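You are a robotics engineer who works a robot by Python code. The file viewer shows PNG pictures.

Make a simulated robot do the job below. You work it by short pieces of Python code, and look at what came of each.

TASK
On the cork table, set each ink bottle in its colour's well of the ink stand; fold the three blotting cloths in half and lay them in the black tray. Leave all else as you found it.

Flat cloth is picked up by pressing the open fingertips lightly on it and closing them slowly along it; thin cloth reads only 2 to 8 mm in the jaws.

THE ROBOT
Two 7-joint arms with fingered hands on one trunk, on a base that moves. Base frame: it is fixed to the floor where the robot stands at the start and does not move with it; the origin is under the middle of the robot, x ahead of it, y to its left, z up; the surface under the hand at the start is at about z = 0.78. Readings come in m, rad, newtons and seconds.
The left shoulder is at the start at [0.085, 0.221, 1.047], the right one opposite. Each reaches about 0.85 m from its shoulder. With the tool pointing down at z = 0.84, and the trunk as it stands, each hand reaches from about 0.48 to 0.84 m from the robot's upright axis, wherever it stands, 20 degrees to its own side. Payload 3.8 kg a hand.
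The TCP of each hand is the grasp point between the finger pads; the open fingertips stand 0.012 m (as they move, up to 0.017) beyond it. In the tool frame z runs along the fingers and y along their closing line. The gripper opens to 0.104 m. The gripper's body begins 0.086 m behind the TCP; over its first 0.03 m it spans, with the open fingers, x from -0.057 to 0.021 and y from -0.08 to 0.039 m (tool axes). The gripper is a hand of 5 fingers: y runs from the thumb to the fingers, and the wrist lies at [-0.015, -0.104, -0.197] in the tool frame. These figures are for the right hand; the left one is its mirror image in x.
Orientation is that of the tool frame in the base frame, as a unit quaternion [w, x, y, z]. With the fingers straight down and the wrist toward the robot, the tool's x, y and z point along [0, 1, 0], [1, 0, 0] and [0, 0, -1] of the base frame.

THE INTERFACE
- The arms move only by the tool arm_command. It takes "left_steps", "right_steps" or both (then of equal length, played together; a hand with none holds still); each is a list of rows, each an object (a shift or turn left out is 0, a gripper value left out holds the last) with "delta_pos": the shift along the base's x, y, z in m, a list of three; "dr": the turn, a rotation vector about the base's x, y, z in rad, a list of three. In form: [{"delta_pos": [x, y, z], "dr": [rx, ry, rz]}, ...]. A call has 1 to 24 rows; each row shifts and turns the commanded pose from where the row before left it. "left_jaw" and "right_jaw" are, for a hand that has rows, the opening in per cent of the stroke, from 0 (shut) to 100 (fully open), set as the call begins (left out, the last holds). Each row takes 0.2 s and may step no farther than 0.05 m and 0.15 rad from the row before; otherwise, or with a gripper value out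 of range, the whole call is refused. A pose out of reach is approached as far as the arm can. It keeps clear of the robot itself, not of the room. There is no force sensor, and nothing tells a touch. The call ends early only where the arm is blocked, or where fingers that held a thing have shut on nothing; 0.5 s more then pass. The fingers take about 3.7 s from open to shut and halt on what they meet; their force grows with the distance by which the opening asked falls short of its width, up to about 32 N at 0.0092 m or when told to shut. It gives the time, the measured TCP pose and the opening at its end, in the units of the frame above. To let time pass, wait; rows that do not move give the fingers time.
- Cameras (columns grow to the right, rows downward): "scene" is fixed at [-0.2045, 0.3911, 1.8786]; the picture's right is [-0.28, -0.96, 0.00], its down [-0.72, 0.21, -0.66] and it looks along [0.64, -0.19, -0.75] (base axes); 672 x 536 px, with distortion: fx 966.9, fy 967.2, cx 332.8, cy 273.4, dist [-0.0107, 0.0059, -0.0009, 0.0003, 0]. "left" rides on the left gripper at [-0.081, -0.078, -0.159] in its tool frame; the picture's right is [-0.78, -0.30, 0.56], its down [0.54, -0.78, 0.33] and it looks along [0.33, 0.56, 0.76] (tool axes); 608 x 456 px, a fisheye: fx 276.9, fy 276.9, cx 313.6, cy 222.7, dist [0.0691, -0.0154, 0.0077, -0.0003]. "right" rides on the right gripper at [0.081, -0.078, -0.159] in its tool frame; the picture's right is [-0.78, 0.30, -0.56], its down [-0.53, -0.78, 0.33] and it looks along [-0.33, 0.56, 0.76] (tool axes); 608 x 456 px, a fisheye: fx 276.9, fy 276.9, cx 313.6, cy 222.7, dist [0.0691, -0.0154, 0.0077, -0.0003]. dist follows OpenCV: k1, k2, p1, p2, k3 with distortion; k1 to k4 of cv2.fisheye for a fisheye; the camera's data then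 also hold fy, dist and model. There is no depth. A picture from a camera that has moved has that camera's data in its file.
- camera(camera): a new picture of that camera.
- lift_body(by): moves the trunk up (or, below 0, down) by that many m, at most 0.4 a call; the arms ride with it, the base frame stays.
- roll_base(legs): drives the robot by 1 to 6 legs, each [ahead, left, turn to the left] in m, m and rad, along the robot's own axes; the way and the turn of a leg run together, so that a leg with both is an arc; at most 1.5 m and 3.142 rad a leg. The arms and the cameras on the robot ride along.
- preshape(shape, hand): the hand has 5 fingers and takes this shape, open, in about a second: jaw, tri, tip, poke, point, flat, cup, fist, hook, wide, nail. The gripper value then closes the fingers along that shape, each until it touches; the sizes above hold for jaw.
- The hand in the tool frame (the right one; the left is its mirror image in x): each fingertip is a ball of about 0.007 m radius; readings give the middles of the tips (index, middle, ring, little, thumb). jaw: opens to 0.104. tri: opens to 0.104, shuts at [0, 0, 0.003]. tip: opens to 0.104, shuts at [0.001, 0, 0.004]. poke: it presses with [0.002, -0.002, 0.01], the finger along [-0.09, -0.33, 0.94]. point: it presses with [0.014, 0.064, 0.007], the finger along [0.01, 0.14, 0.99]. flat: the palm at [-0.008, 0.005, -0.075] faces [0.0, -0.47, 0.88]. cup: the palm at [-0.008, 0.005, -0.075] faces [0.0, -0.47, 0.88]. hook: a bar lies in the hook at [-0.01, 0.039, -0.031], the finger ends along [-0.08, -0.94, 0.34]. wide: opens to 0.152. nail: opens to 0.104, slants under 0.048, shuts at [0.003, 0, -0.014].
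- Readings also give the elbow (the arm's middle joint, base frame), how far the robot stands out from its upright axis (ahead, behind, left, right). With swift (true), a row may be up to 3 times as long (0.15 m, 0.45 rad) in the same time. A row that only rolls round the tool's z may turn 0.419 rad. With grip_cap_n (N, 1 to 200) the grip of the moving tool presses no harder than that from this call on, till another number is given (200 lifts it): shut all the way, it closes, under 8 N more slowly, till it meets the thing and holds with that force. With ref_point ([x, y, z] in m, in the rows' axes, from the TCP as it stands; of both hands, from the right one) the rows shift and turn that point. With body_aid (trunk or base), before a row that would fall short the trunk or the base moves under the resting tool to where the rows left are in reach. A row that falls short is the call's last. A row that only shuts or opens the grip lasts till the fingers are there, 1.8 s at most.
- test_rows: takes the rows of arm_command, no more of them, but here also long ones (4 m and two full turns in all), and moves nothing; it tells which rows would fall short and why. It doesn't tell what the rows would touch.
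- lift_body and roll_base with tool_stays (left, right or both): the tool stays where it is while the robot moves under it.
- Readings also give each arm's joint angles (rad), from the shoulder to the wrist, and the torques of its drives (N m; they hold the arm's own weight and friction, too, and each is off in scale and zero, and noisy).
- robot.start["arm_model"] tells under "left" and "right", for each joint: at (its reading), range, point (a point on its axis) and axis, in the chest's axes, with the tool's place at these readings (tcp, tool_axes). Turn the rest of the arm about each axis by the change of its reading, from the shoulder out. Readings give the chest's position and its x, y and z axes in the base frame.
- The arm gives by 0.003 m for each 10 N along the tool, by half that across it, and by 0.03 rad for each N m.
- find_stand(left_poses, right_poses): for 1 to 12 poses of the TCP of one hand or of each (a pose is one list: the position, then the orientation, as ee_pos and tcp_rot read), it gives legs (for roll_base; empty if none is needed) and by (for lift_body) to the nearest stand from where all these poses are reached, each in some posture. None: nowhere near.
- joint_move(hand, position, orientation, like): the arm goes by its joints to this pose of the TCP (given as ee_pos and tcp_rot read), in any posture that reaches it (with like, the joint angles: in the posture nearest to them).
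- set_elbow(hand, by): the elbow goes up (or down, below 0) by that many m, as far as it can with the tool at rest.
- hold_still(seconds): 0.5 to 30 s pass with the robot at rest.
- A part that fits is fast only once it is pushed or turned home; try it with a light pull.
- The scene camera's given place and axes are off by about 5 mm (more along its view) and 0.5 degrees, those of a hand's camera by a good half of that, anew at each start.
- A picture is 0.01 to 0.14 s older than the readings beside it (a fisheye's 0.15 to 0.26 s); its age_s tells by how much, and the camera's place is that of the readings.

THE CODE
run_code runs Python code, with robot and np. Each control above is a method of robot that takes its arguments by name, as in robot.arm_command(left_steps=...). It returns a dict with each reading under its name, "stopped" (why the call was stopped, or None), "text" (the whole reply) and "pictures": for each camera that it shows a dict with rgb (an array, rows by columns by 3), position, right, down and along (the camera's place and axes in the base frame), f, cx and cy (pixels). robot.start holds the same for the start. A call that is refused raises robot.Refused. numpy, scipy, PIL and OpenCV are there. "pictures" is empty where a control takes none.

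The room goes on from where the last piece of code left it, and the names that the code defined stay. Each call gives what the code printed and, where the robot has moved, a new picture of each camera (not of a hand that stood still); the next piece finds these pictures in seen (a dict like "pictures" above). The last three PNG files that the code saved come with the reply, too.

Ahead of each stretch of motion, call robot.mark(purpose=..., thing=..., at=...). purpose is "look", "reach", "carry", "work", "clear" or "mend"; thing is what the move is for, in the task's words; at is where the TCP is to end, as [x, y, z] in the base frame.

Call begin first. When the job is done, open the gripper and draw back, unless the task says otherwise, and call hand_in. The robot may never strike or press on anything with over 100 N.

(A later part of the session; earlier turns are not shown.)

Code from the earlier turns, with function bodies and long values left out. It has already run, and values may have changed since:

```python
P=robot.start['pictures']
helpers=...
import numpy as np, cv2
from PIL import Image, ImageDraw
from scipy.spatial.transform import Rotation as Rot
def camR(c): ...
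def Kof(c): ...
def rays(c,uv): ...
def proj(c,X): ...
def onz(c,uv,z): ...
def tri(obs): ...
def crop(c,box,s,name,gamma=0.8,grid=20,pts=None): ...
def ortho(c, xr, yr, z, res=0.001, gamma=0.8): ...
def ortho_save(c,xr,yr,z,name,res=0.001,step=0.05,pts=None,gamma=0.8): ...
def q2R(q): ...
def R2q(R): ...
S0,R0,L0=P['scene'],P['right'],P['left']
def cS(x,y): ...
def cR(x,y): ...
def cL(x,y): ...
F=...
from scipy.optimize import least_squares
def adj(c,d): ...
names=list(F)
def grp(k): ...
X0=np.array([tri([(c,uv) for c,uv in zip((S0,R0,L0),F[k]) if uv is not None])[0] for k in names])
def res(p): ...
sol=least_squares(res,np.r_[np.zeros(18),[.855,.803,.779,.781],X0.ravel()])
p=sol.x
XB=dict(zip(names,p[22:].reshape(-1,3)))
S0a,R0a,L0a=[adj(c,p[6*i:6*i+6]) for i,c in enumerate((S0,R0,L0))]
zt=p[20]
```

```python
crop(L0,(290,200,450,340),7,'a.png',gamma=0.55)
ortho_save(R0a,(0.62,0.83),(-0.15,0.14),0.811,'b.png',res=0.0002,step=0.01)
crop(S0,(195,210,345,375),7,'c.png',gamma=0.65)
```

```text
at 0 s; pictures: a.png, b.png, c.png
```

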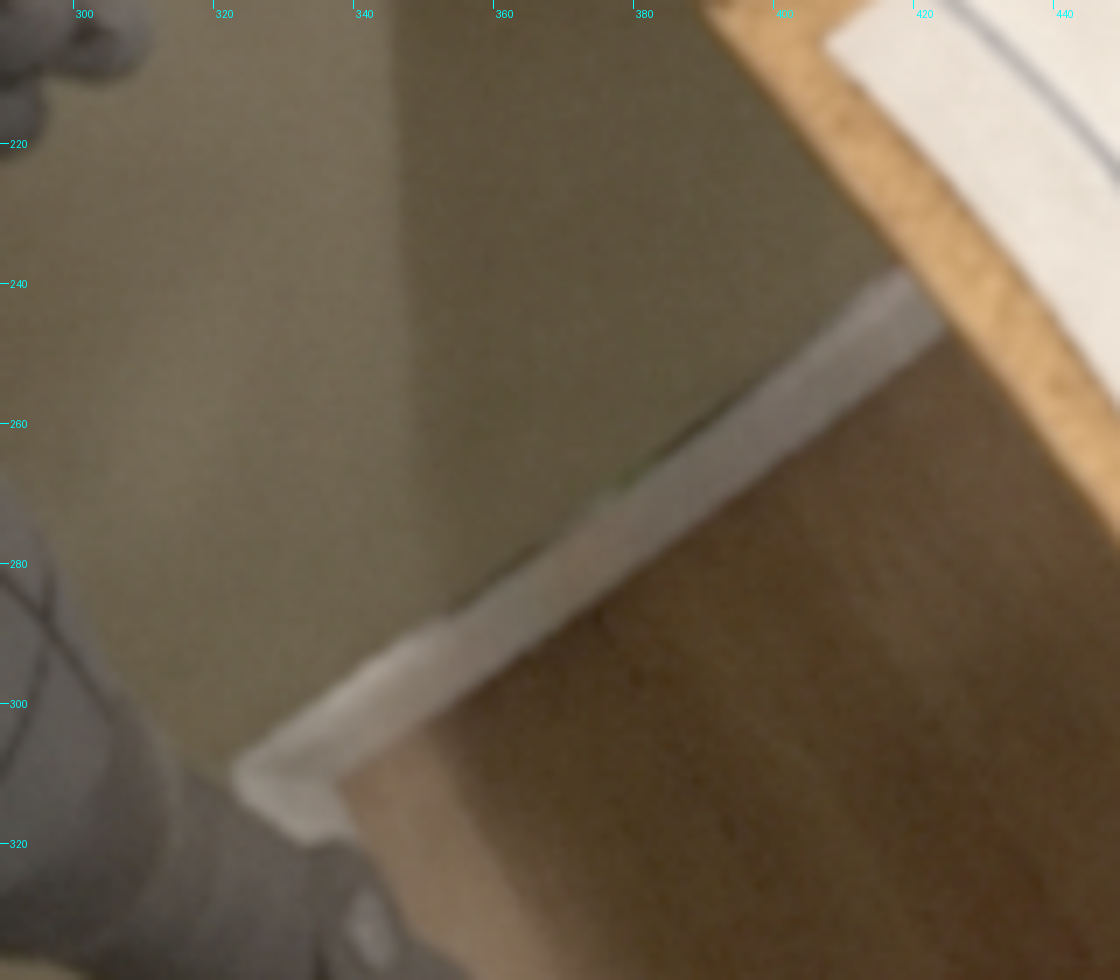

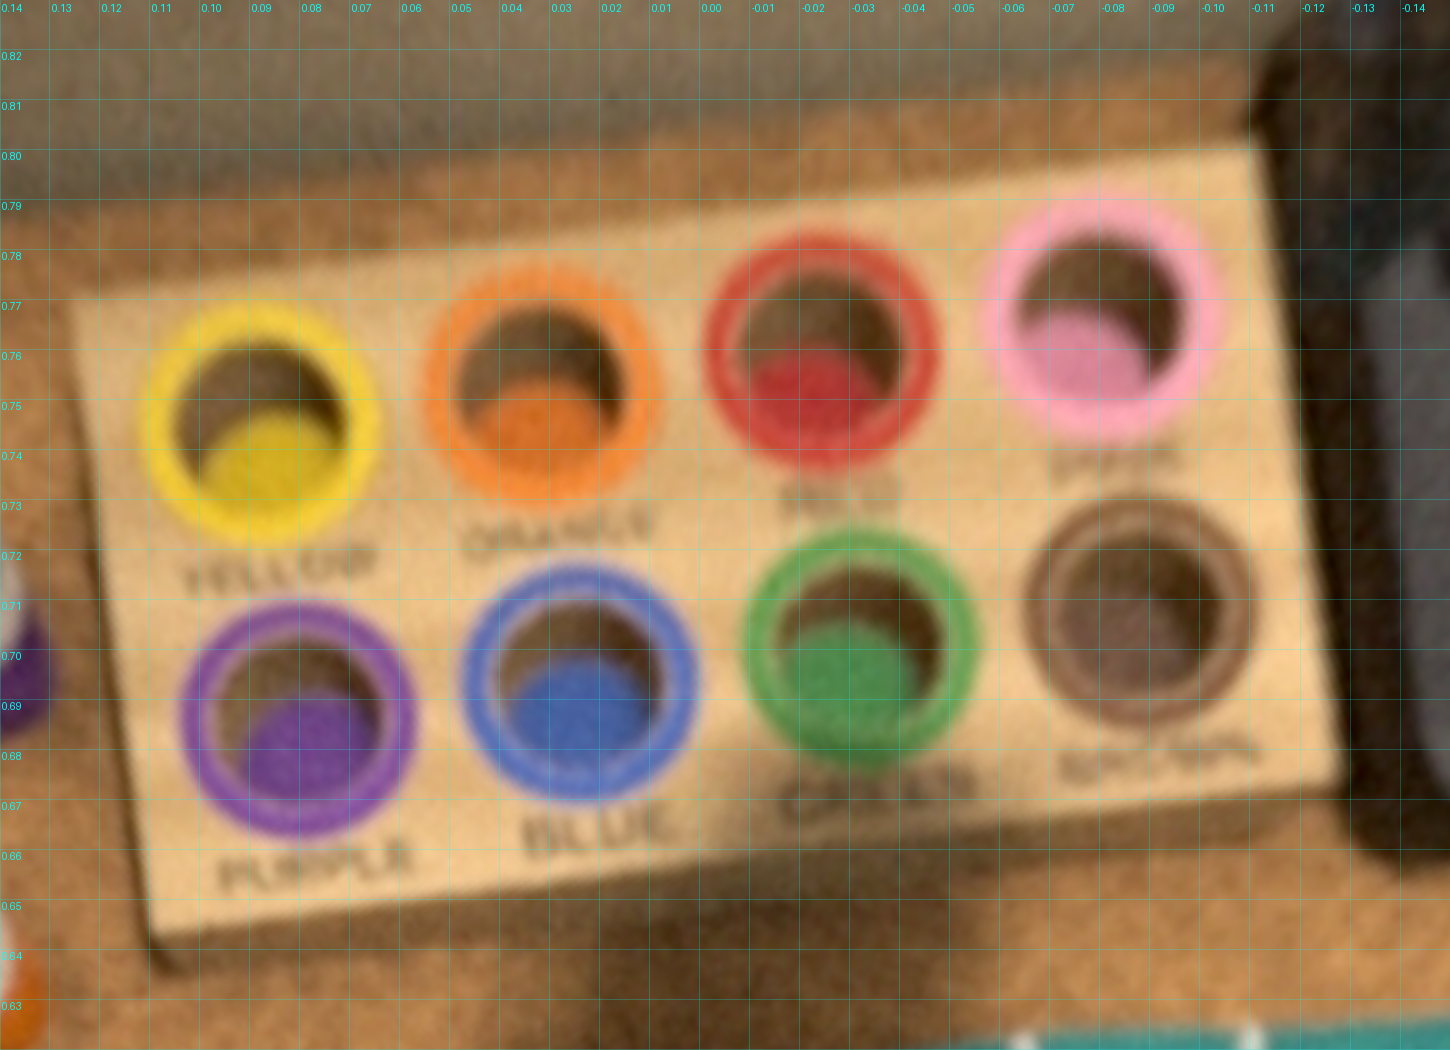

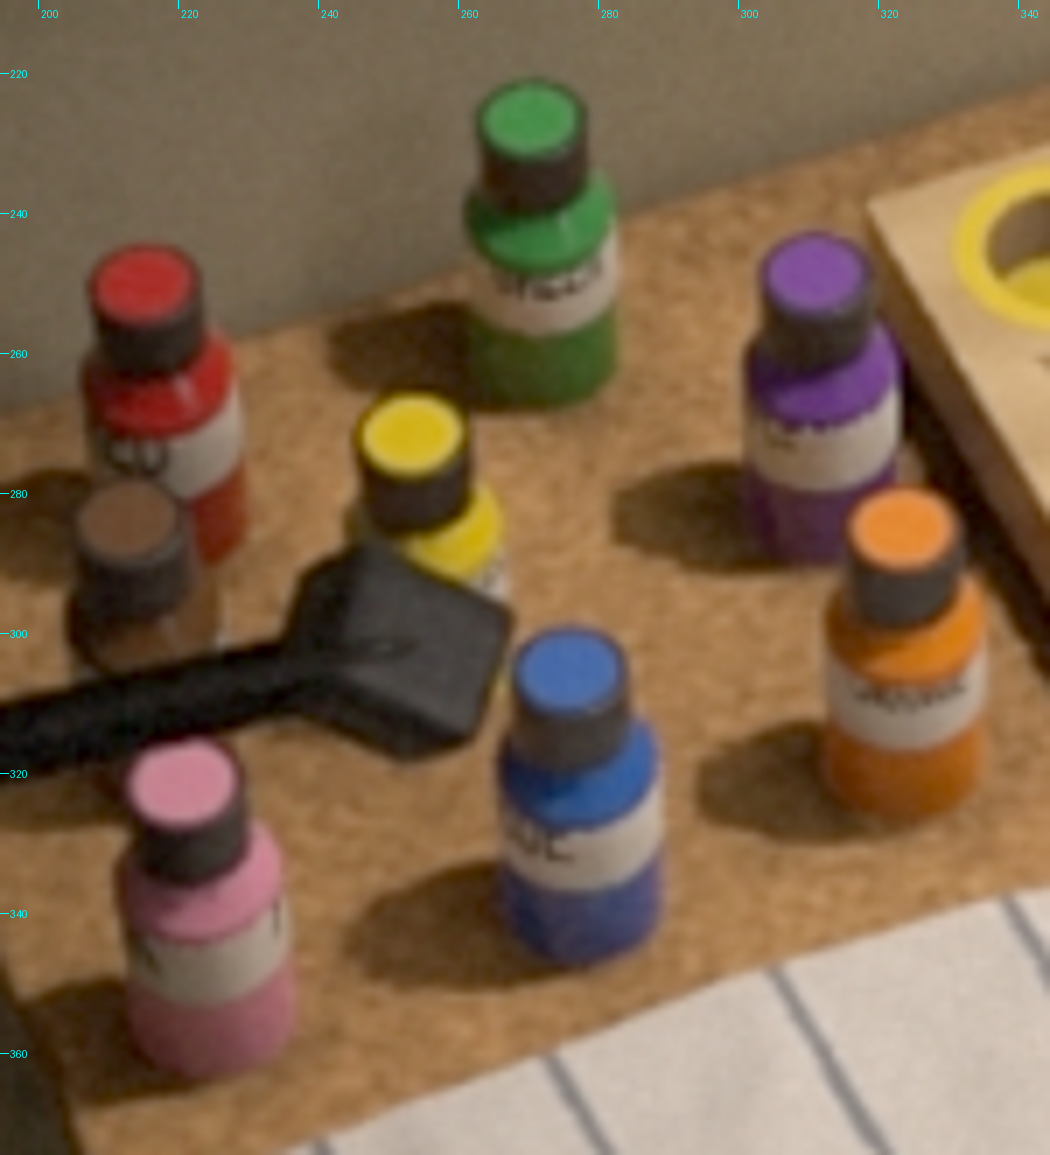

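```python
ang=np.arctan2(XB['w_pink'][0]-XB['w_yellow'][0],XB['w_yellow'][1]-XB['w_pink'][1]); print(np.degrees(ang))
U=np.array([np.cos(ang),np.sin(ang),0]); V=np.array([-np.sin(ang),np.cos(ang),0]); Z=np.array([0,0,1.])
def uv_(p): p=np.atleast_2d(p); return np.stack([p@U,p@V,p[:,2]],1)
def W(u,v,z): return u*U+v*V+z*Z
def cA(x,y): return (290+x/7-.5,200+y/7-.5)
print('skirting floor line',uv_(onz(L0a,[cA(338,780),cA(600,595),cA(945,330)],0.0)))
for z in(0.07,0.08,0.1): print('skirting top',z,uv_(onz(L0a,[cA(232,770),cA(420,625),cA(895,265)],z)))
print('table back',uv_(XB['tab_bl']))
for k in names: print(k,uv_(XB[k])[0])
def Rtool(yaw=0,tilt=0,roll=0):
    # yaw about base z (left +), tilt: fingers swing forward (+), roll about the heading
    R0=np.array([[0,1,0],[1,0,0],[0,0,-1.]]).T
    return Rot.from_euler('z',yaw,degrees=True).as_matrix()@Rot.from_euler('y',-tilt,degrees=True).as_matrix()@Rot.from_euler('x',roll,degrees=True).as_matrix()@R0
st=robot.start
def one_row(st,hand,p,R):
    return {'delta_pos':[float(a) for a in np.array(p)-np.array(st[hand+'_ee_pos'])],'dr':[float(a) for a in Rot.from_matrix(R@q2R(st[hand+'_tcp_rot']).T).as_rotvec()]}
r=robot.test_rows(left_steps=[one_row(st,'left',[.766,-.08,.857],Rtool(-20,0))]); print(r['text'])
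r=robot.test_rows(left_steps=[one_row(st,'left',[.77,.198,.85],Rtool(0,0))]); print(r['text'])
r=robot.test_rows(left_steps=[one_row(st,'left',[.77,.198,.95],Rtool(0,0))]); print(r['text'])
print(r.keys())
```

```text
7.339908151534399
skirting floor line [[0.8178 0.7729 0.    ]
 [0.8167 0.5501 0.    ]
 [0.8177 0.2737 0.    ]]
skirting top 0.07 [[0.841  0.8067 0.07  ]
 [0.8467 0.6427 0.07  ]
 [0.8447 0.2724 0.07  ]]
skirting top 0.08 [[0.8371 0.8017 0.08  ]
 [0.8427 0.6392 0.08  ]
 [0.8408 0.2722 0.08  ]]
skirting top 0.1 [[0.8292 0.7917 0.1   ]
 [0.8348 0.6322 0.1   ]
 [0.8329 0.2719 0.1   ]]
table back [[0.8221 0.2579 0.7805]]
b_red [0.7779 0.1879 0.8576]
b_green [0.7895 0.098  0.8576]
b_purple [0.7251 0.061  0.8576]
b_yellow [0.7173 0.1525 0.8576]
b_brown [0.7177 0.2117 0.8575]
b_orange [0.6542 0.072  0.8575]
b_blue [0.6472 0.146  0.8575]
b_pink [0.6512 0.2243 0.8576]
w_yellow [ 0.7499 -0.0074  0.811 ]
w_orange [ 0.7499 -0.0643  0.811 ]
w_red [ 0.7498 -0.1206  0.811 ]
w_pink [ 0.7499 -0.1771  0.811 ]
w_purple [ 0.6902 -0.0077  0.811 ]
w_blue [ 0.6902 -0.0643  0.811 ]
w_green [ 0.6903 -0.1207  0.811 ]
w_brown [ 0.6905 -0.1771  0.811 ]
s_fl [0.6519 0.0265 0.811 ]
s_fr [ 0.6525 -0.2129  0.811 ]
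s_br [ 0.7808 -0.212   0.811 ]
s_bl [0.779 0.026 0.811]
white_br [ 0.6103 -0.005   0.7826]
teal_bl [ 0.612  -0.0262  0.7848]
white_bl [0.6138 0.2428 0.7831]
tab_bl [0.8221 0.2579 0.7805]
st1 [0.6101 0.0181 0.7834]
st2 [0.6124 0.0679 0.7844]
st3 [0.6161 0.1177 0.7835]
st4 [0.6139 0.1672 0.7834]
left hand would fall short: row 1 (row 1: the arm is stretched; short by 0.02 m and 0.017 rad; the last pose is in reach with the trunk moved by -0.05 m; with body_aid the robot looks for a place from which the rows are in reach)
left fingertips at the last pose, as now bent (base frame): [[0.818, -0.106, 0.855], [0.825, -0.09, 0.854], [0.832, -0.074, 0.858], [0.834, -0.059, 0.877], [0.71, -0.06, 0.856]]
every row is in reach
left fingertips at the last pose, as now bent (base frame): [[0.828, 0.192, 0.848], [0.829, 0.209, 0.847], [0.83, 0.226, 0.851], [0.827, 0.241, 0.87], [0.711, 0.198, 0.849]]
every row is in reach
left fingertips at the last pose, as now bent (base frame): [[0.828, 0.192, 0.948], [0.829, 0.209, 0.947], [0.83, 0.226, 0.951], [0.827, 0.241, 0.97], [0.711, 0.198, 0.949]]
dict_keys(['stopped', 'text', 'every row is in reach', 'left fingertips at the last pose, as now bent (base frame)', 'pictures'])
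at 0 s; pictures: scene
```

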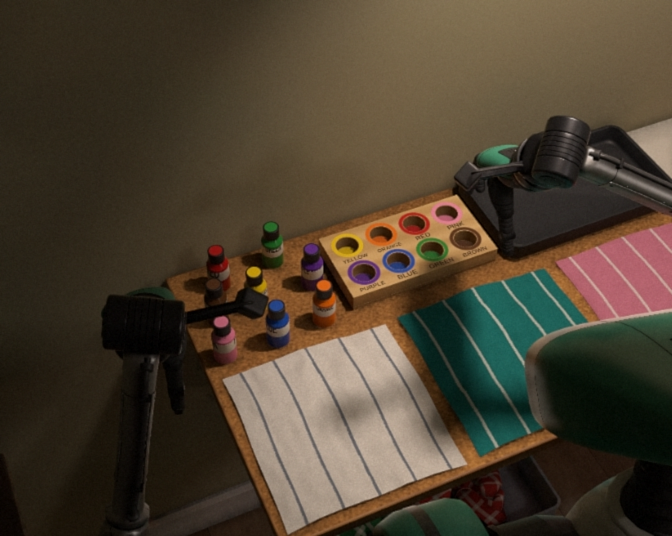

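```python
print('bin',[uv_(onz(S0a,[(558,505),(530,458),(500,525)],z)) for z in (0.0,0.15,0.3)])
print('table front',uv_(onz(S0a,[(555,437),(450,478)],0.7805)),uv_(onz(L0a,[(511,358)],0.7805)))
print('base front',onz(L0a,[(535,380),(560,335),(600,305)],0.3))
print('tray',uv_(onz(S0a,[(507,252),(455,186),(614,125)],0.805)))
A=np.degrees(ang)
def emu(p,R,base):  # pose as it would be for the robot at its start place
    u,v,h=base; Rz=Rot.from_euler('z',-h,degrees=True).as_matrix()
    return Rz@(np.array(p)-W(u,v,0)),Rz@R
def test_seq(hand,poses,base,st):
    rows=[]; p0=np.array(st[hand+'_ee_pos']); Q0=q2R(st[hand+'_tcp_rot'])
    for p,R in poses:
        if base is not None: p,R=emu(p,R,base)
        rows.append({'delta_pos':(p-p0).tolist(),'dr':Rot.from_matrix(R@Q0.T).as_rotvec().tolist()}); p0,Q0=p,R
    return robot.test_rows(**{hand+'_steps':rows})['text'].split('\nleft fing')[0].split('\nright fing')[0]
cols=['yellow','orange','red','pink','purple','blue','green','brown']
for base in [(0,-0.2,A)]:
  for c in cols:
    b=XB['b_'+c]; w=XB['w_'+c]; R=Rtool(A)
    print(base,c,test_seq('left',[(np.r_[b[:2],.95],R),(np.r_[b[:2],.852],R),(np.r_[b[:2],.96],R),(np.r_[w[:2],.96],R),(np.r_[w[:2],.856],R)],base,st))
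g=XB['b_green']
for yaw in(20,35,45):
    print(yaw,test_seq('left',[(np.r_[g[:2],.95],Rtool(A+yaw)),(np.r_[g[:2],.852],Rtool(A+yaw))],(0,-.2,A),st))
```

```text
bin [array([[ 0.5605, -0.4257,  0.    ],
       [ 0.6836, -0.4314,  0.    ],
       [ 0.5705, -0.2888,  0.    ]]), array([[ 0.5035, -0.3588,  0.15  ],
       [ 0.6167, -0.364 ,  0.15  ],
       [ 0.5127, -0.2328,  0.15  ]]), array([[ 0.4465, -0.2918,  0.3   ],
       [ 0.5499, -0.2966,  0.3   ],
       [ 0.4549, -0.1768,  0.3   ]])]
table front [[ 0.3495 -0.1273  0.7805]
 [ 0.352   0.0279  0.7805]] [[0.354  0.2549 0.7805]]
base front [[0.1656 0.2553 0.3   ]
 [0.2394 0.1403 0.3   ]
 [0.2457 0.0006 0.3   ]]
tray [[ 0.6436 -0.2245  0.805 ]
 [ 0.8022 -0.222   0.805 ]
 [ 0.8248 -0.5427  0.805 ]]
(0, -0.2, np.float64(7.339908151534399)) yellow every row is in reach
(0, -0.2, np.float64(7.339908151534399)) orange every row is in reach
(0, -0.2, np.float64(7.339908151534399)) red left hand would fall short: row 3 (row 3: the arm is stretched; short by 0.009 m and 0.0 rad; another posture of the arm reaches the last pose; with body_aid the robot looks for a place from which the rows are in reach)
(0, -0.2, np.float64(7.339908151534399)) pink every row is in reach
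(0, -0.2, np.float64(7.339908151534399)) purple every row is in reach
(0, -0.2, np.float64(7.339908151534399)) blue every row is in reach
(0, -0.2, np.float64(7.339908151534399)) green every row is in reach
(0, -0.2, np.float64(7.339908151534399)) brown every row is in reach
20 every row is in reach
35 every row is in reach
45 left hand would fall short: row 1 (row 1: the arm is stretched; short by 0.005 m and 0.017 rad; another posture of the arm reaches the last pose; with body_aid the robot looks for a place from which the rows are in reach)
at 0 s; pictures: scene
```

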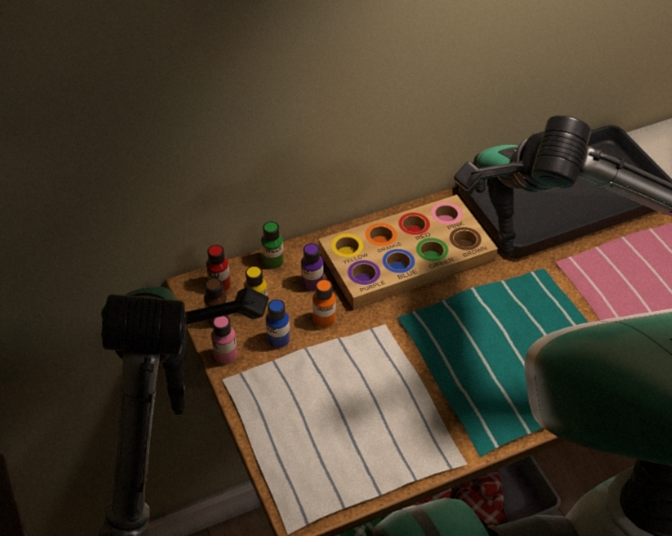

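```python
base=(0.015,-0.165,A); ok=True
for c in cols:
    b=XB['b_'+c]; w=XB['w_'+c]; R=Rtool(A)
    t=test_seq('left',[(np.r_[b[:2],.95],R),(np.r_[b[:2],.852],R),(np.r_[b[:2],.96],R),(np.r_[w[:2],.96],R),(np.r_[w[:2],.856],R)],base,st)
    print(c,t); ok&=t.startswith('every')
if ok:
    d=W(base[0],base[1],0); h=ang/2
    leg=[float(d[0]*np.cos(h)+d[1]*np.sin(h)),float(-d[0]*np.sin(h)+d[1]*np.cos(h)),float(ang)]
    robot.mark(purpose='reach',thing='yellow ink bottle',at=[float(XB['b_yellow'][0]),float(XB['b_yellow'][1]),0.852])
    st=robot.roll_base(legs=[leg]); print(st['text'])
    st=robot.preshape(shape='tri',hand='left'); print(st['text'])
```

```text
yellow every row is in reach
orange every row is in reach
red every row is in reach
pink every row is in reach
purple every row is in reach
blue every row is in reach
green every row is in reach
brown every row is in reach
t: 2.0
left_ee_pos: [0.4346, 0.2791, 1.0094]
left_tcp_rot: [-0.004, 0.66, 0.751, 0.0]
left_grip_width: 0.1036
left_shape: jaw
left_fingertips: [[-0.0063, 0.0582, 0.003], [0.0111, 0.0586, 0.0035], [0.0286, 0.0593, 0.0002], [0.0436, 0.0574, -0.0188], [-0.0007, -0.0588, 0.0019]]
left_joint angles: [0.796, 0.984, 0.33, 2.115, 1.124, -2.012, 0.311]
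left_joint torques: [8.08, 8.35, 4.4, 1.63, -0.25, 0.61, -0.02]
left_elbow: [0.162, 0.326, 0.9289]
right_ee_pos: [0.6306, -0.1478, 0.9798]
right_tcp_rot: [-0.003, 0.661, 0.75, 0.002]
right_grip_width: 0.1036
right_shape: jaw
right_fingertips: [[0.006, 0.0579, 0.0026], [-0.0105, 0.0589, 0.0041], [-0.0282, 0.0589, 0.0003], [-0.0432, 0.0559, -0.0187], [0.0001, -0.0589, 0.002]]
right_joint angles: [1.751, 0.513, -1.093, 1.731, 0.963, -1.709, 1.021]
right_joint torques: [16.32, -1.44, 7.03, 1.24, -0.56, 0.61, -0.14]
right_elbow: [0.4268, -0.4578, 1.0371]
trunk travel left (down, up): [-0.137, 0.319]
robot x, y, heading: [0.036, -0.1617, 0.126]
stands out: [0.67, 0.34, 0.54, 0.42]
chest position: [0.0814, -0.1565, 1.057]
chest axes: [[0.9574, 0.1192, -0.263], [-0.1237, 0.9923, -0.0005], [0.2609, 0.033, 0.9648]]
t: 3.0
left_ee_pos: [0.4347, 0.2788, 1.0095]
left_tcp_rot: [-0.004, 0.66, 0.751, 0.0]
left_grip_width: 0.1021
left_shape: tri
left_fingertips: [[-0.0082, 0.0584, 0.0026], [0.0089, 0.0592, 0.0039], [0.0256, -0.0076, -0.0531], [0.0363, -0.0092, -0.0557], [-0.0007, -0.0588, 0.0019]]
left_joint angles: [0.796, 0.984, 0.33, 2.115, 1.124, -2.012, 0.311]
left_joint torques: [8.02, 8.55, 4.1, 1.57, -0.25, 0.58, -0.02]
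left_elbow: [0.162, 0.326, 0.9289]
right_ee_pos: [0.6307, -0.1481, 0.9797]
right_tcp_rot: [-0.003, 0.661, 0.75, 0.002]
right_grip_width: 0.1036
right_shape: jaw
right_fingertips: [[0.006, 0.0579, 0.0026], [-0.0105, 0.0589, 0.0041], [-0.0282, 0.0589, 0.0003], [-0.0432, 0.0559, -0.0187], [0.0001, -0.0589, 0.002]]
right_joint angles: [1.751, 0.513, -1.093, 1.731, 0.963, -1.709, 1.021]
right_joint torques: [16.51, -2.19, 6.78, 1.09, -0.61, 0.62, -0.1]
right_elbow: [0.4268, -0.4578, 1.0371]
trunk travel left (down, up): [-0.137, 0.319]
robot x, y, heading: [0.036, -0.1616, 0.126]
stands out: [0.67, 0.34, 0.54, 0.42]
chest position: [0.0816, -0.1568, 1.0569]
chest axes: [[0.9574, 0.1193, -0.2631], [-0.1237, 0.9923, -0.0001], [0.2611, 0.0326, 0.9648]]
at 3 s; pictures: scene, right, left
```

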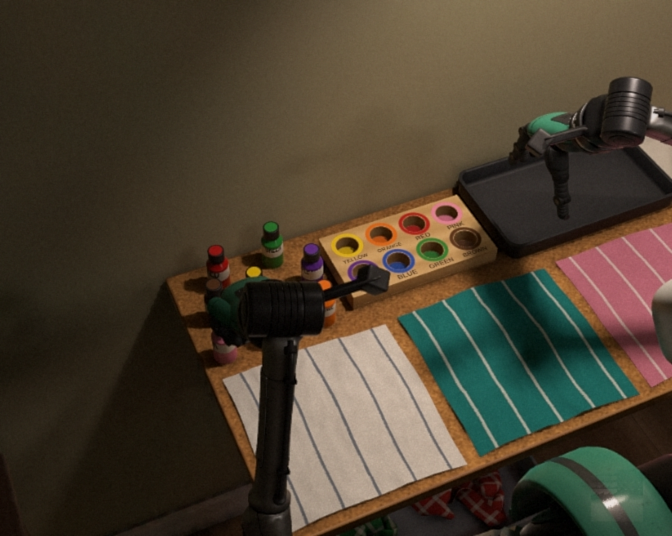

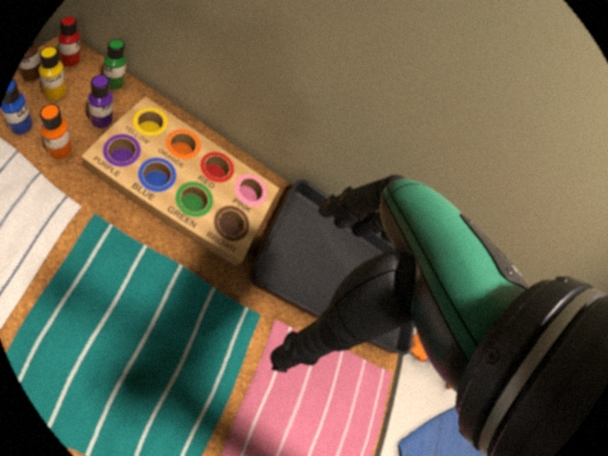

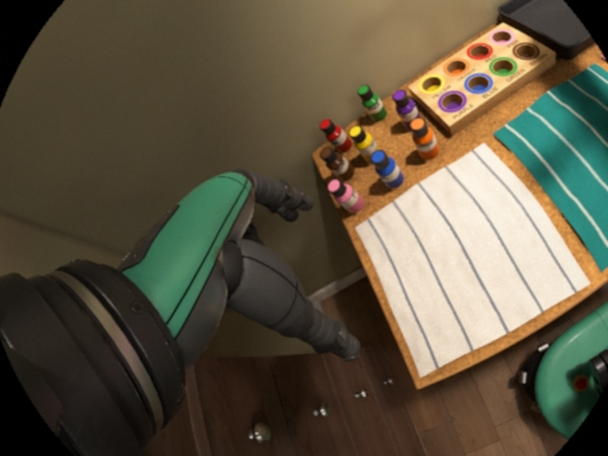

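```python
mv = r'''
from scipy.spatial.transform import Slerp
def dense(pts,rad):
    pts=[np.array(p,float) for p in pts]; out=[pts[0]]; idx=[0]
    rads=rad if hasattr(rad,'__len__') else [rad]*(len(pts)-2)
    for i in range(1,len(pts)-1):
        a,b,c=pts[i-1:i+2]; la,lc=np.linalg.norm(a-b),np.linalg.norm(c-b)
        ra=min(rads[i-1],la*(0.95 if i==1 else .5)); rc=min(rads[i-1],lc*(0.95 if i==len(pts)-2 else .5))
        p0=b+(a-b)*ra/max(la,1e-9); p2=b+(c-b)*rc/max(lc,1e-9)
        for j,t in enumerate(np.linspace(0,1,21)):
            out.append((1-t)**2*p0+2*t*(1-t)*b+t*t*p2)
            if j==10: idx.append(len(out)-1)
    out.append(pts[-1]); idx.append(len(out)-1)
    out=np.array(out); s=np.r_[0,np.cumsum(np.linalg.norm(np.diff(out,axis=0),axis=1))]
    return out,s,s[idx]
def profile(n,ramp=2):
    w=np.array([min(1,(i+.7)/(ramp+.7),(n-i-.3)/(ramp+.7)) for i in range(n)]); return np.r_[0,np.cumsum(w)/w.sum()]
def plan(st,hand,wps,step=0.04,rad=0.04,n=None,ramp=2,rstep=0.12):
    p0=np.array(st[hand+'_ee_pos'],float); Q0=Qof(st,hand)
    pts=[p0]+[w[0] for w in wps]; Rs=[Q0]
    for w in wps: Rs.append(Rs[-1] if w[1] is None else w[1])
    out,s,sk=dense(pts,rad); sk=sk+np.arange(len(sk))*1e-9
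    sl=Slerp(sk,Rot.from_matrix(np.array(Rs)))
    def make(n):
        f=profile(n,ramp)*s[-1]; Pn=np.stack([np.interp(f,s,out[:,k]) for k in range(3)],1)
        Rn=sl(np.clip(f,sk[0],sk[-1])).as_matrix(); Rn[-1]=Rs[-1]; Rn[0]=Rs[0]
        return np.diff(Pn,axis=0),np.array([Rot.from_matrix(Rn[i+1]@Rn[i].T).as_rotvec() for i in range(n)])
    if n is None:
        for n in range(1,60):
            d,r=make(n)
            if np.linalg.norm(d,axis=1).max()<=step and np.linalg.norm(r,axis=1).max()<=rstep: break
    d,r=make(n)
    return [{'delta_pos':a.tolist(),'dr':b.tolist()} for a,b in zip(d,r)]
def Qof(st,hand):
    return q2R(st[hand+'_tcp_rot'])
def brief(st):
    print('t',st['t'],'stopped',st['stopped'])
    for h in('left','right'):
        Q=Qof(st,h); print(h,'xyz',np.array(st[h+'_ee_pos']),'uvz',uv_(np.array(st[h+'_ee_pos']))[0],'w',st[h+'_grip_width'],'zaxis',Q[:,2],'j',st[h+'_joint angles'])
LOG=[]
def go(left=None,right=None,n=None,pad=0,kw={},**k):
    global st
    a={}
    if n is None: n=max(len(plan(st,h,w,**k)) for h,w in(('left',left),('right',right)) if w is not None)
    for h,w in(('left',left),('right',right)):
        if w is not None: a[h+'_steps']=plan(st,h,w,n=n,**k)+[{'delta_pos':[0,0,0]}]*pad
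    st=robot.arm_command(**a,**kw); LOG.append(st); return st
def tst(left=None,right=None,n=None,**k):
    a={}
    if n is None: n=max(len(plan(st,h,w,**k)) for h,w in(('left',left),('right',right)) if w is not None)
    for h,w in(('left',left),('right',right)):
        if w is not None: a[h+'_steps']=plan(st,h,w,n=n,**k)
    t=robot.test_rows(**a)['text']; t=' | '.join(l for l in t.split('\n') if 'fingertips' not in l); print(n,'rows:',t); return t.startswith('every')
def mark(pu,th,p): robot.mark(purpose=pu,thing=th,at=[round(float(a),4) for a in p])
'''
open('mv.py','w').write(mv); exec(mv)
S1,R1,L1=seen['scene'],seen['right'],seen['left']
RB=Rtool(A)
b=XB['b_yellow']
Lw=[(np.r_[b[:2],0.90]+[-0.03,0,0.05],RB),(np.r_[b[:2],0.895],RB)]
Rw=[(W(0.53,-0.41,0.93),Rtool(A+25))]
if tst(Lw,Rw,step=0.035,rad=0.08):
    mark('reach','yellow ink bottle',np.r_[b[:2],0.852])
    go(Lw,Rw,step=0.035,rad=0.08,kw=dict(left_jaw=40)); print(st['text'])
```

```text
11 rows: every row is in reach
t: 5.8
left_ee_pos: [0.6924, 0.2424, 0.8948]
left_tcp_rot: [-0.002, 0.662, 0.75, -0.002]
left_grip_width: 0.0411
left_shape: tri
left_fingertips: [[-0.0089, 0.0283, 0.0041], [0.0085, 0.027, 0.0033], [0.0246, -0.0073, -0.055], [0.0367, -0.0075, -0.0623], [-0.0004, -0.029, 0.0032]]
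left_joint angles: [1.323, 0.661, -0.527, 1.311, 0.768, -1.449, 0.229]
left_joint torques: [14.7, 3.53, 5.56, 5.27, -0.27, 0.62, 0.03]
left_elbow: [0.2909, 0.2609, 0.9511]
right_ee_pos: [0.5778, -0.3387, 0.9297]
right_tcp_rot: [0.001, 0.483, 0.876, 0.002]
right_grip_width: 0.1036
right_shape: jaw
right_fingertips: [[0.006, 0.0579, 0.0026], [-0.0105, 0.0589, 0.0041], [-0.0282, 0.0589, 0.0003], [-0.0432, 0.0559, -0.0187], [0.0001, -0.0589, 0.002]]
right_joint angles: [1.395, 1.297, -0.838, 2.105, 1.415, -1.276, 0.333]
right_joint torques: [10.95, 1.02, 6.9, 0.29, -0.32, 0.82, -0.09]
right_elbow: [0.2789, -0.6319, 1.021]
left joints allow a turn about the tool's z of: [1.047, -1.571]
right joints allow a turn about the tool's z of: [2.793, -3.142]
trunk travel left (down, up): [-0.137, 0.319]
robot x, y, heading: [0.036, -0.1616, 0.126]
stands out: [0.77, 0.34, 0.46, 0.57]
chest position: [0.0817, -0.1568, 1.0566]
chest axes: [[0.9572, 0.1193, -0.2636], [-0.1237, 0.9923, 0.0], [0.2615, 0.0326, 0.9646]]
at 6 s; pictures: scene, right, left
```

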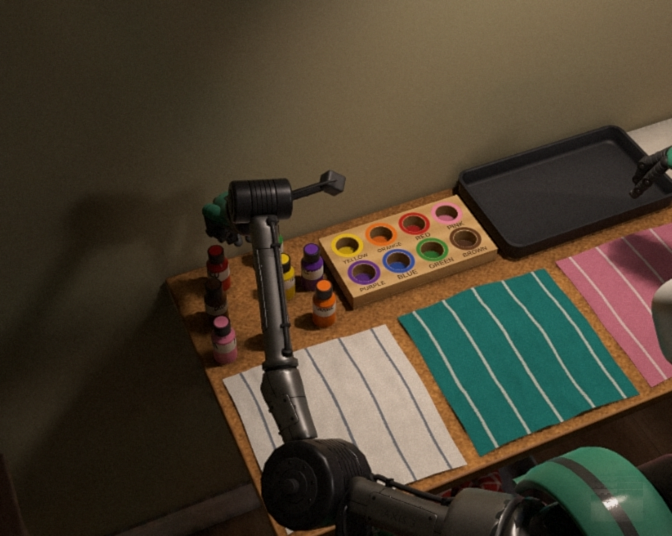

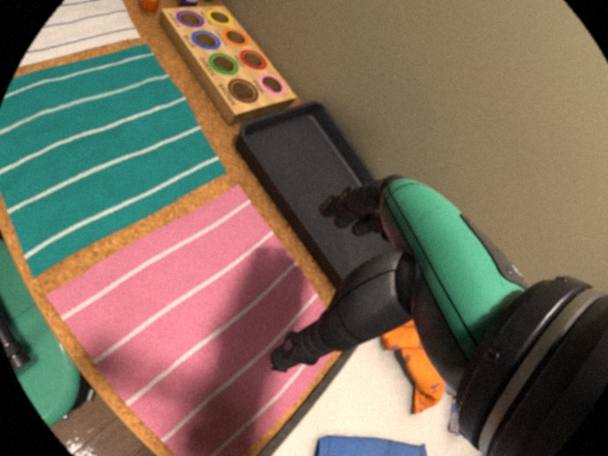

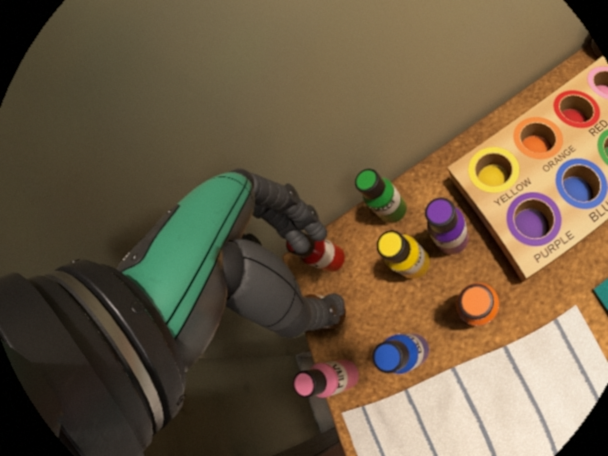

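```python
S2,R2,L2=seen['scene'],seen['right'],seen['left']
vis = r'''
from scipy.ndimage import map_coordinates, gaussian_filter
def circ(C,r,n=48,ax=(0,0,1)):
    ax=np.array(ax,float); ax/=np.linalg.norm(ax); e1=np.cross([0,1,0],ax); e1/=np.linalg.norm(e1); e2=np.cross(ax,e1)
    t=np.arange(n)*2*np.pi/n; return np.array(C)+r*(np.cos(t)[:,None]*e1+np.sin(t)[:,None]*e2)
def samp(im,uv):
    return np.stack([map_coordinates(im[...,k],[uv[...,1],uv[...,0]],order=1,mode='nearest') for k in range(3)],-1)
def okpix(c,uv):
    h,w=c['rgb'].shape[:2]; m=(uv[:,0]>4)&(uv[:,0]<w-5)&(uv[:,1]>4)&(uv[:,1]<h-5)
    if c['model']=='fisheye': m&=np.hypot(uv[:,0]-c['cx'],uv[:,1]-c['cy'])<328
    return m
def edges(c,uv,nrm,rng=2.5):
    im=gaussian_filter(c['rgb'].astype(float),(0.6,0.6,0)); t=np.arange(-rng,rng+.01,0.1)
    Pp=uv[:,None]+t[None,:,None]*nrm[:,None]; a=samp(im,Pp+0.6*nrm[:,None]); b=samp(im,Pp-0.6*nrm[:,None])
    g=np.linalg.norm(a-b,axis=-1); i=g.argmax(1); gm=g.max(1)
    w=np.maximum(g-0.75*gm[:,None],0)*(np.abs(t[None]-t[i][:,None])<1.2); tt=(w*t).sum(1)/np.maximum(w.sum(1),1e-9)
    ok=(i>1)&(i<len(t)-2)&(gm>6)&okpix(c,uv)
    return uv+tt[:,None]*nrm,ok,gm
def fitcirc(c,C,r,rng=2.5,free_r=True,iters=3,n=72):
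    C=np.array(C,float)
    for it in range(iters):
        uv=proj(c,circ(C,r,n)); tg=np.roll(uv,-1,0)-np.roll(uv,1,0); nr=np.stack([tg[:,1],-tg[:,0]],1); nr/=np.linalg.norm(nr,axis=1)[:,None]
        e,ok,g=edges(c,uv,nr,rng if it==0 else 1.6)
        if ok.sum()<12: return None
        Q=onz(c,e[ok],C[2])[:,:2]
        s=least_squares(lambda p:(np.linalg.norm(Q-p[:2],axis=1)-(p[2] if free_r else r))*1000,[C[0],C[1],r],loss='cauchy',f_scale=0.25)
        C[:2]=s.x[:2]; r=s.x[2] if free_r else r
    inl=np.abs(s.fun)<0.5
    return dict(C=C,r=r,n=int(inl.sum()),rms=float(np.sqrt(np.mean(s.fun[inl]**2))),uv=e[ok][inl])
'''
open('vis.py','w').write(vis); exec(vis)
pts=np.vstack([proj(L2,circ(XB['b_'+c],0.011,24)) for c in cols]+[proj(L2,circ(XB['w_'+c],0.0242,36)) for c in cols])
crop(L2,(270,90,608,410),4,'a.png',pts=pts)
```

```text
at 6 s; pictures: a.png
```

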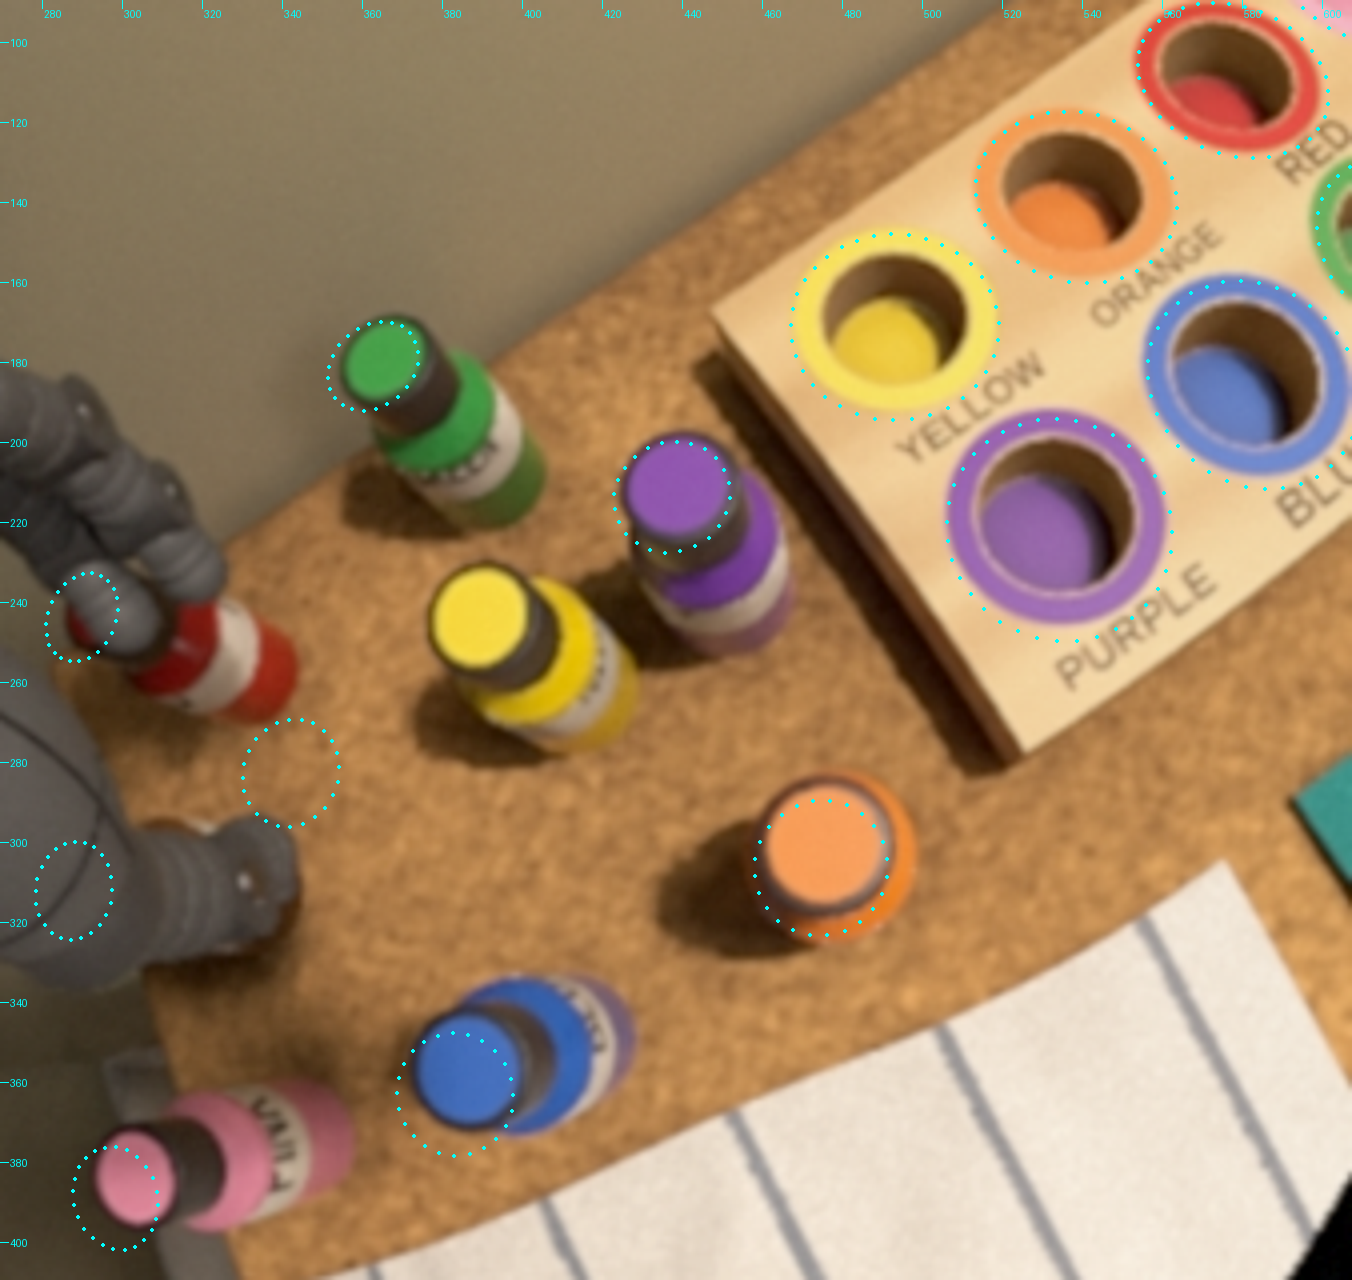

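```python
def cB(x,y): return (270+x/4-.5,90+y/4-.5)
ZC=0.8576; ZS=0.811; ZT=0.7805
init={'b_yellow':cB(480,618),'b_green':cB(382,362),'b_purple':cB(679,487),'b_orange':cB(825,844),'b_blue':cB(467,1069),'b_pink':cB(135,1178),
'w_yellow':cB(894,318),'w_orange':cB(1072,191),'w_red':cB(1226,75),'w_purple':cB(1056,516),'w_blue':cB(1245,372)}
OBS={}  # picture name -> {feature: uv}
PICS={'S0':S0,'R0':R0,'L0':L0,'S1':S1,'R1':R1,'L1':L1,'S2':S2,'L2':L2}
OBS['L2']={}; pts=[]
for k,uv in init.items():
    z,r=(ZC,0.0092) if k[0]=='b' else (ZS,0.0238)
    f=fitcirc(L2,onz(L2,uv,z)[0],r,rng=1.8); print(k,f['C'],f['C']-XB[k],round(f['r'],4),f['n'],round(f['rms'],2)); OBS['L2'][k]=proj(L2,f['C'])[0]; pts+=list(f['uv'])
crop(L2,(270,90,608,410),4,'a.png',pts=pts)
crop(S2,(195,170,365,375),5,'b.png',gamma=0.65)
```

```text
b_yellow [0.7058 0.1956 0.8576] [ 0.0139 -0.0472 -0.    ] 0.0094 72 0.1
b_green [0.7702 0.195  0.8576] [-0.0003 -0.0031  0.    ] 0.0092 72 0.13
b_purple [0.7125 0.1512 0.8576] [ 0.0012 -0.002   0.    ] 0.0093 72 0.08
b_orange [0.6429 0.1531 0.8576] [ 0.0033 -0.0019  0.0001] 0.0095 72 0.09
b_blue [0.6269 0.2237 0.8576] [ 0.0036 -0.0038  0.0001] 0.0094 72 0.05
b_pink [0.6207 0.2993 0.8576] [ 0.0035 -0.0063  0.    ] 0.0094 72 0.08
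w_yellow [0.7464 0.0873 0.811 ] [ 0.0017 -0.0012  0.    ] 0.0237 71 0.12
w_orange [0.7535 0.032  0.811 ] [ 0.0015 -0.     -0.    ] 0.0239 72 0.09
w_red [ 0.7607 -0.0232  0.811 ] [0.0017 0.0006 0.    ] 0.0235 72 0.08
w_purple [0.6884 0.0798 0.811 ] [ 0.0028 -0.0008  0.    ] 0.0237 72 0.04
w_blue [0.6955 0.0245 0.811 ] [0.0027 0.0001 0.    ] 0.0237 60 0.04
at 6 s; pictures: a.png, b.png
```

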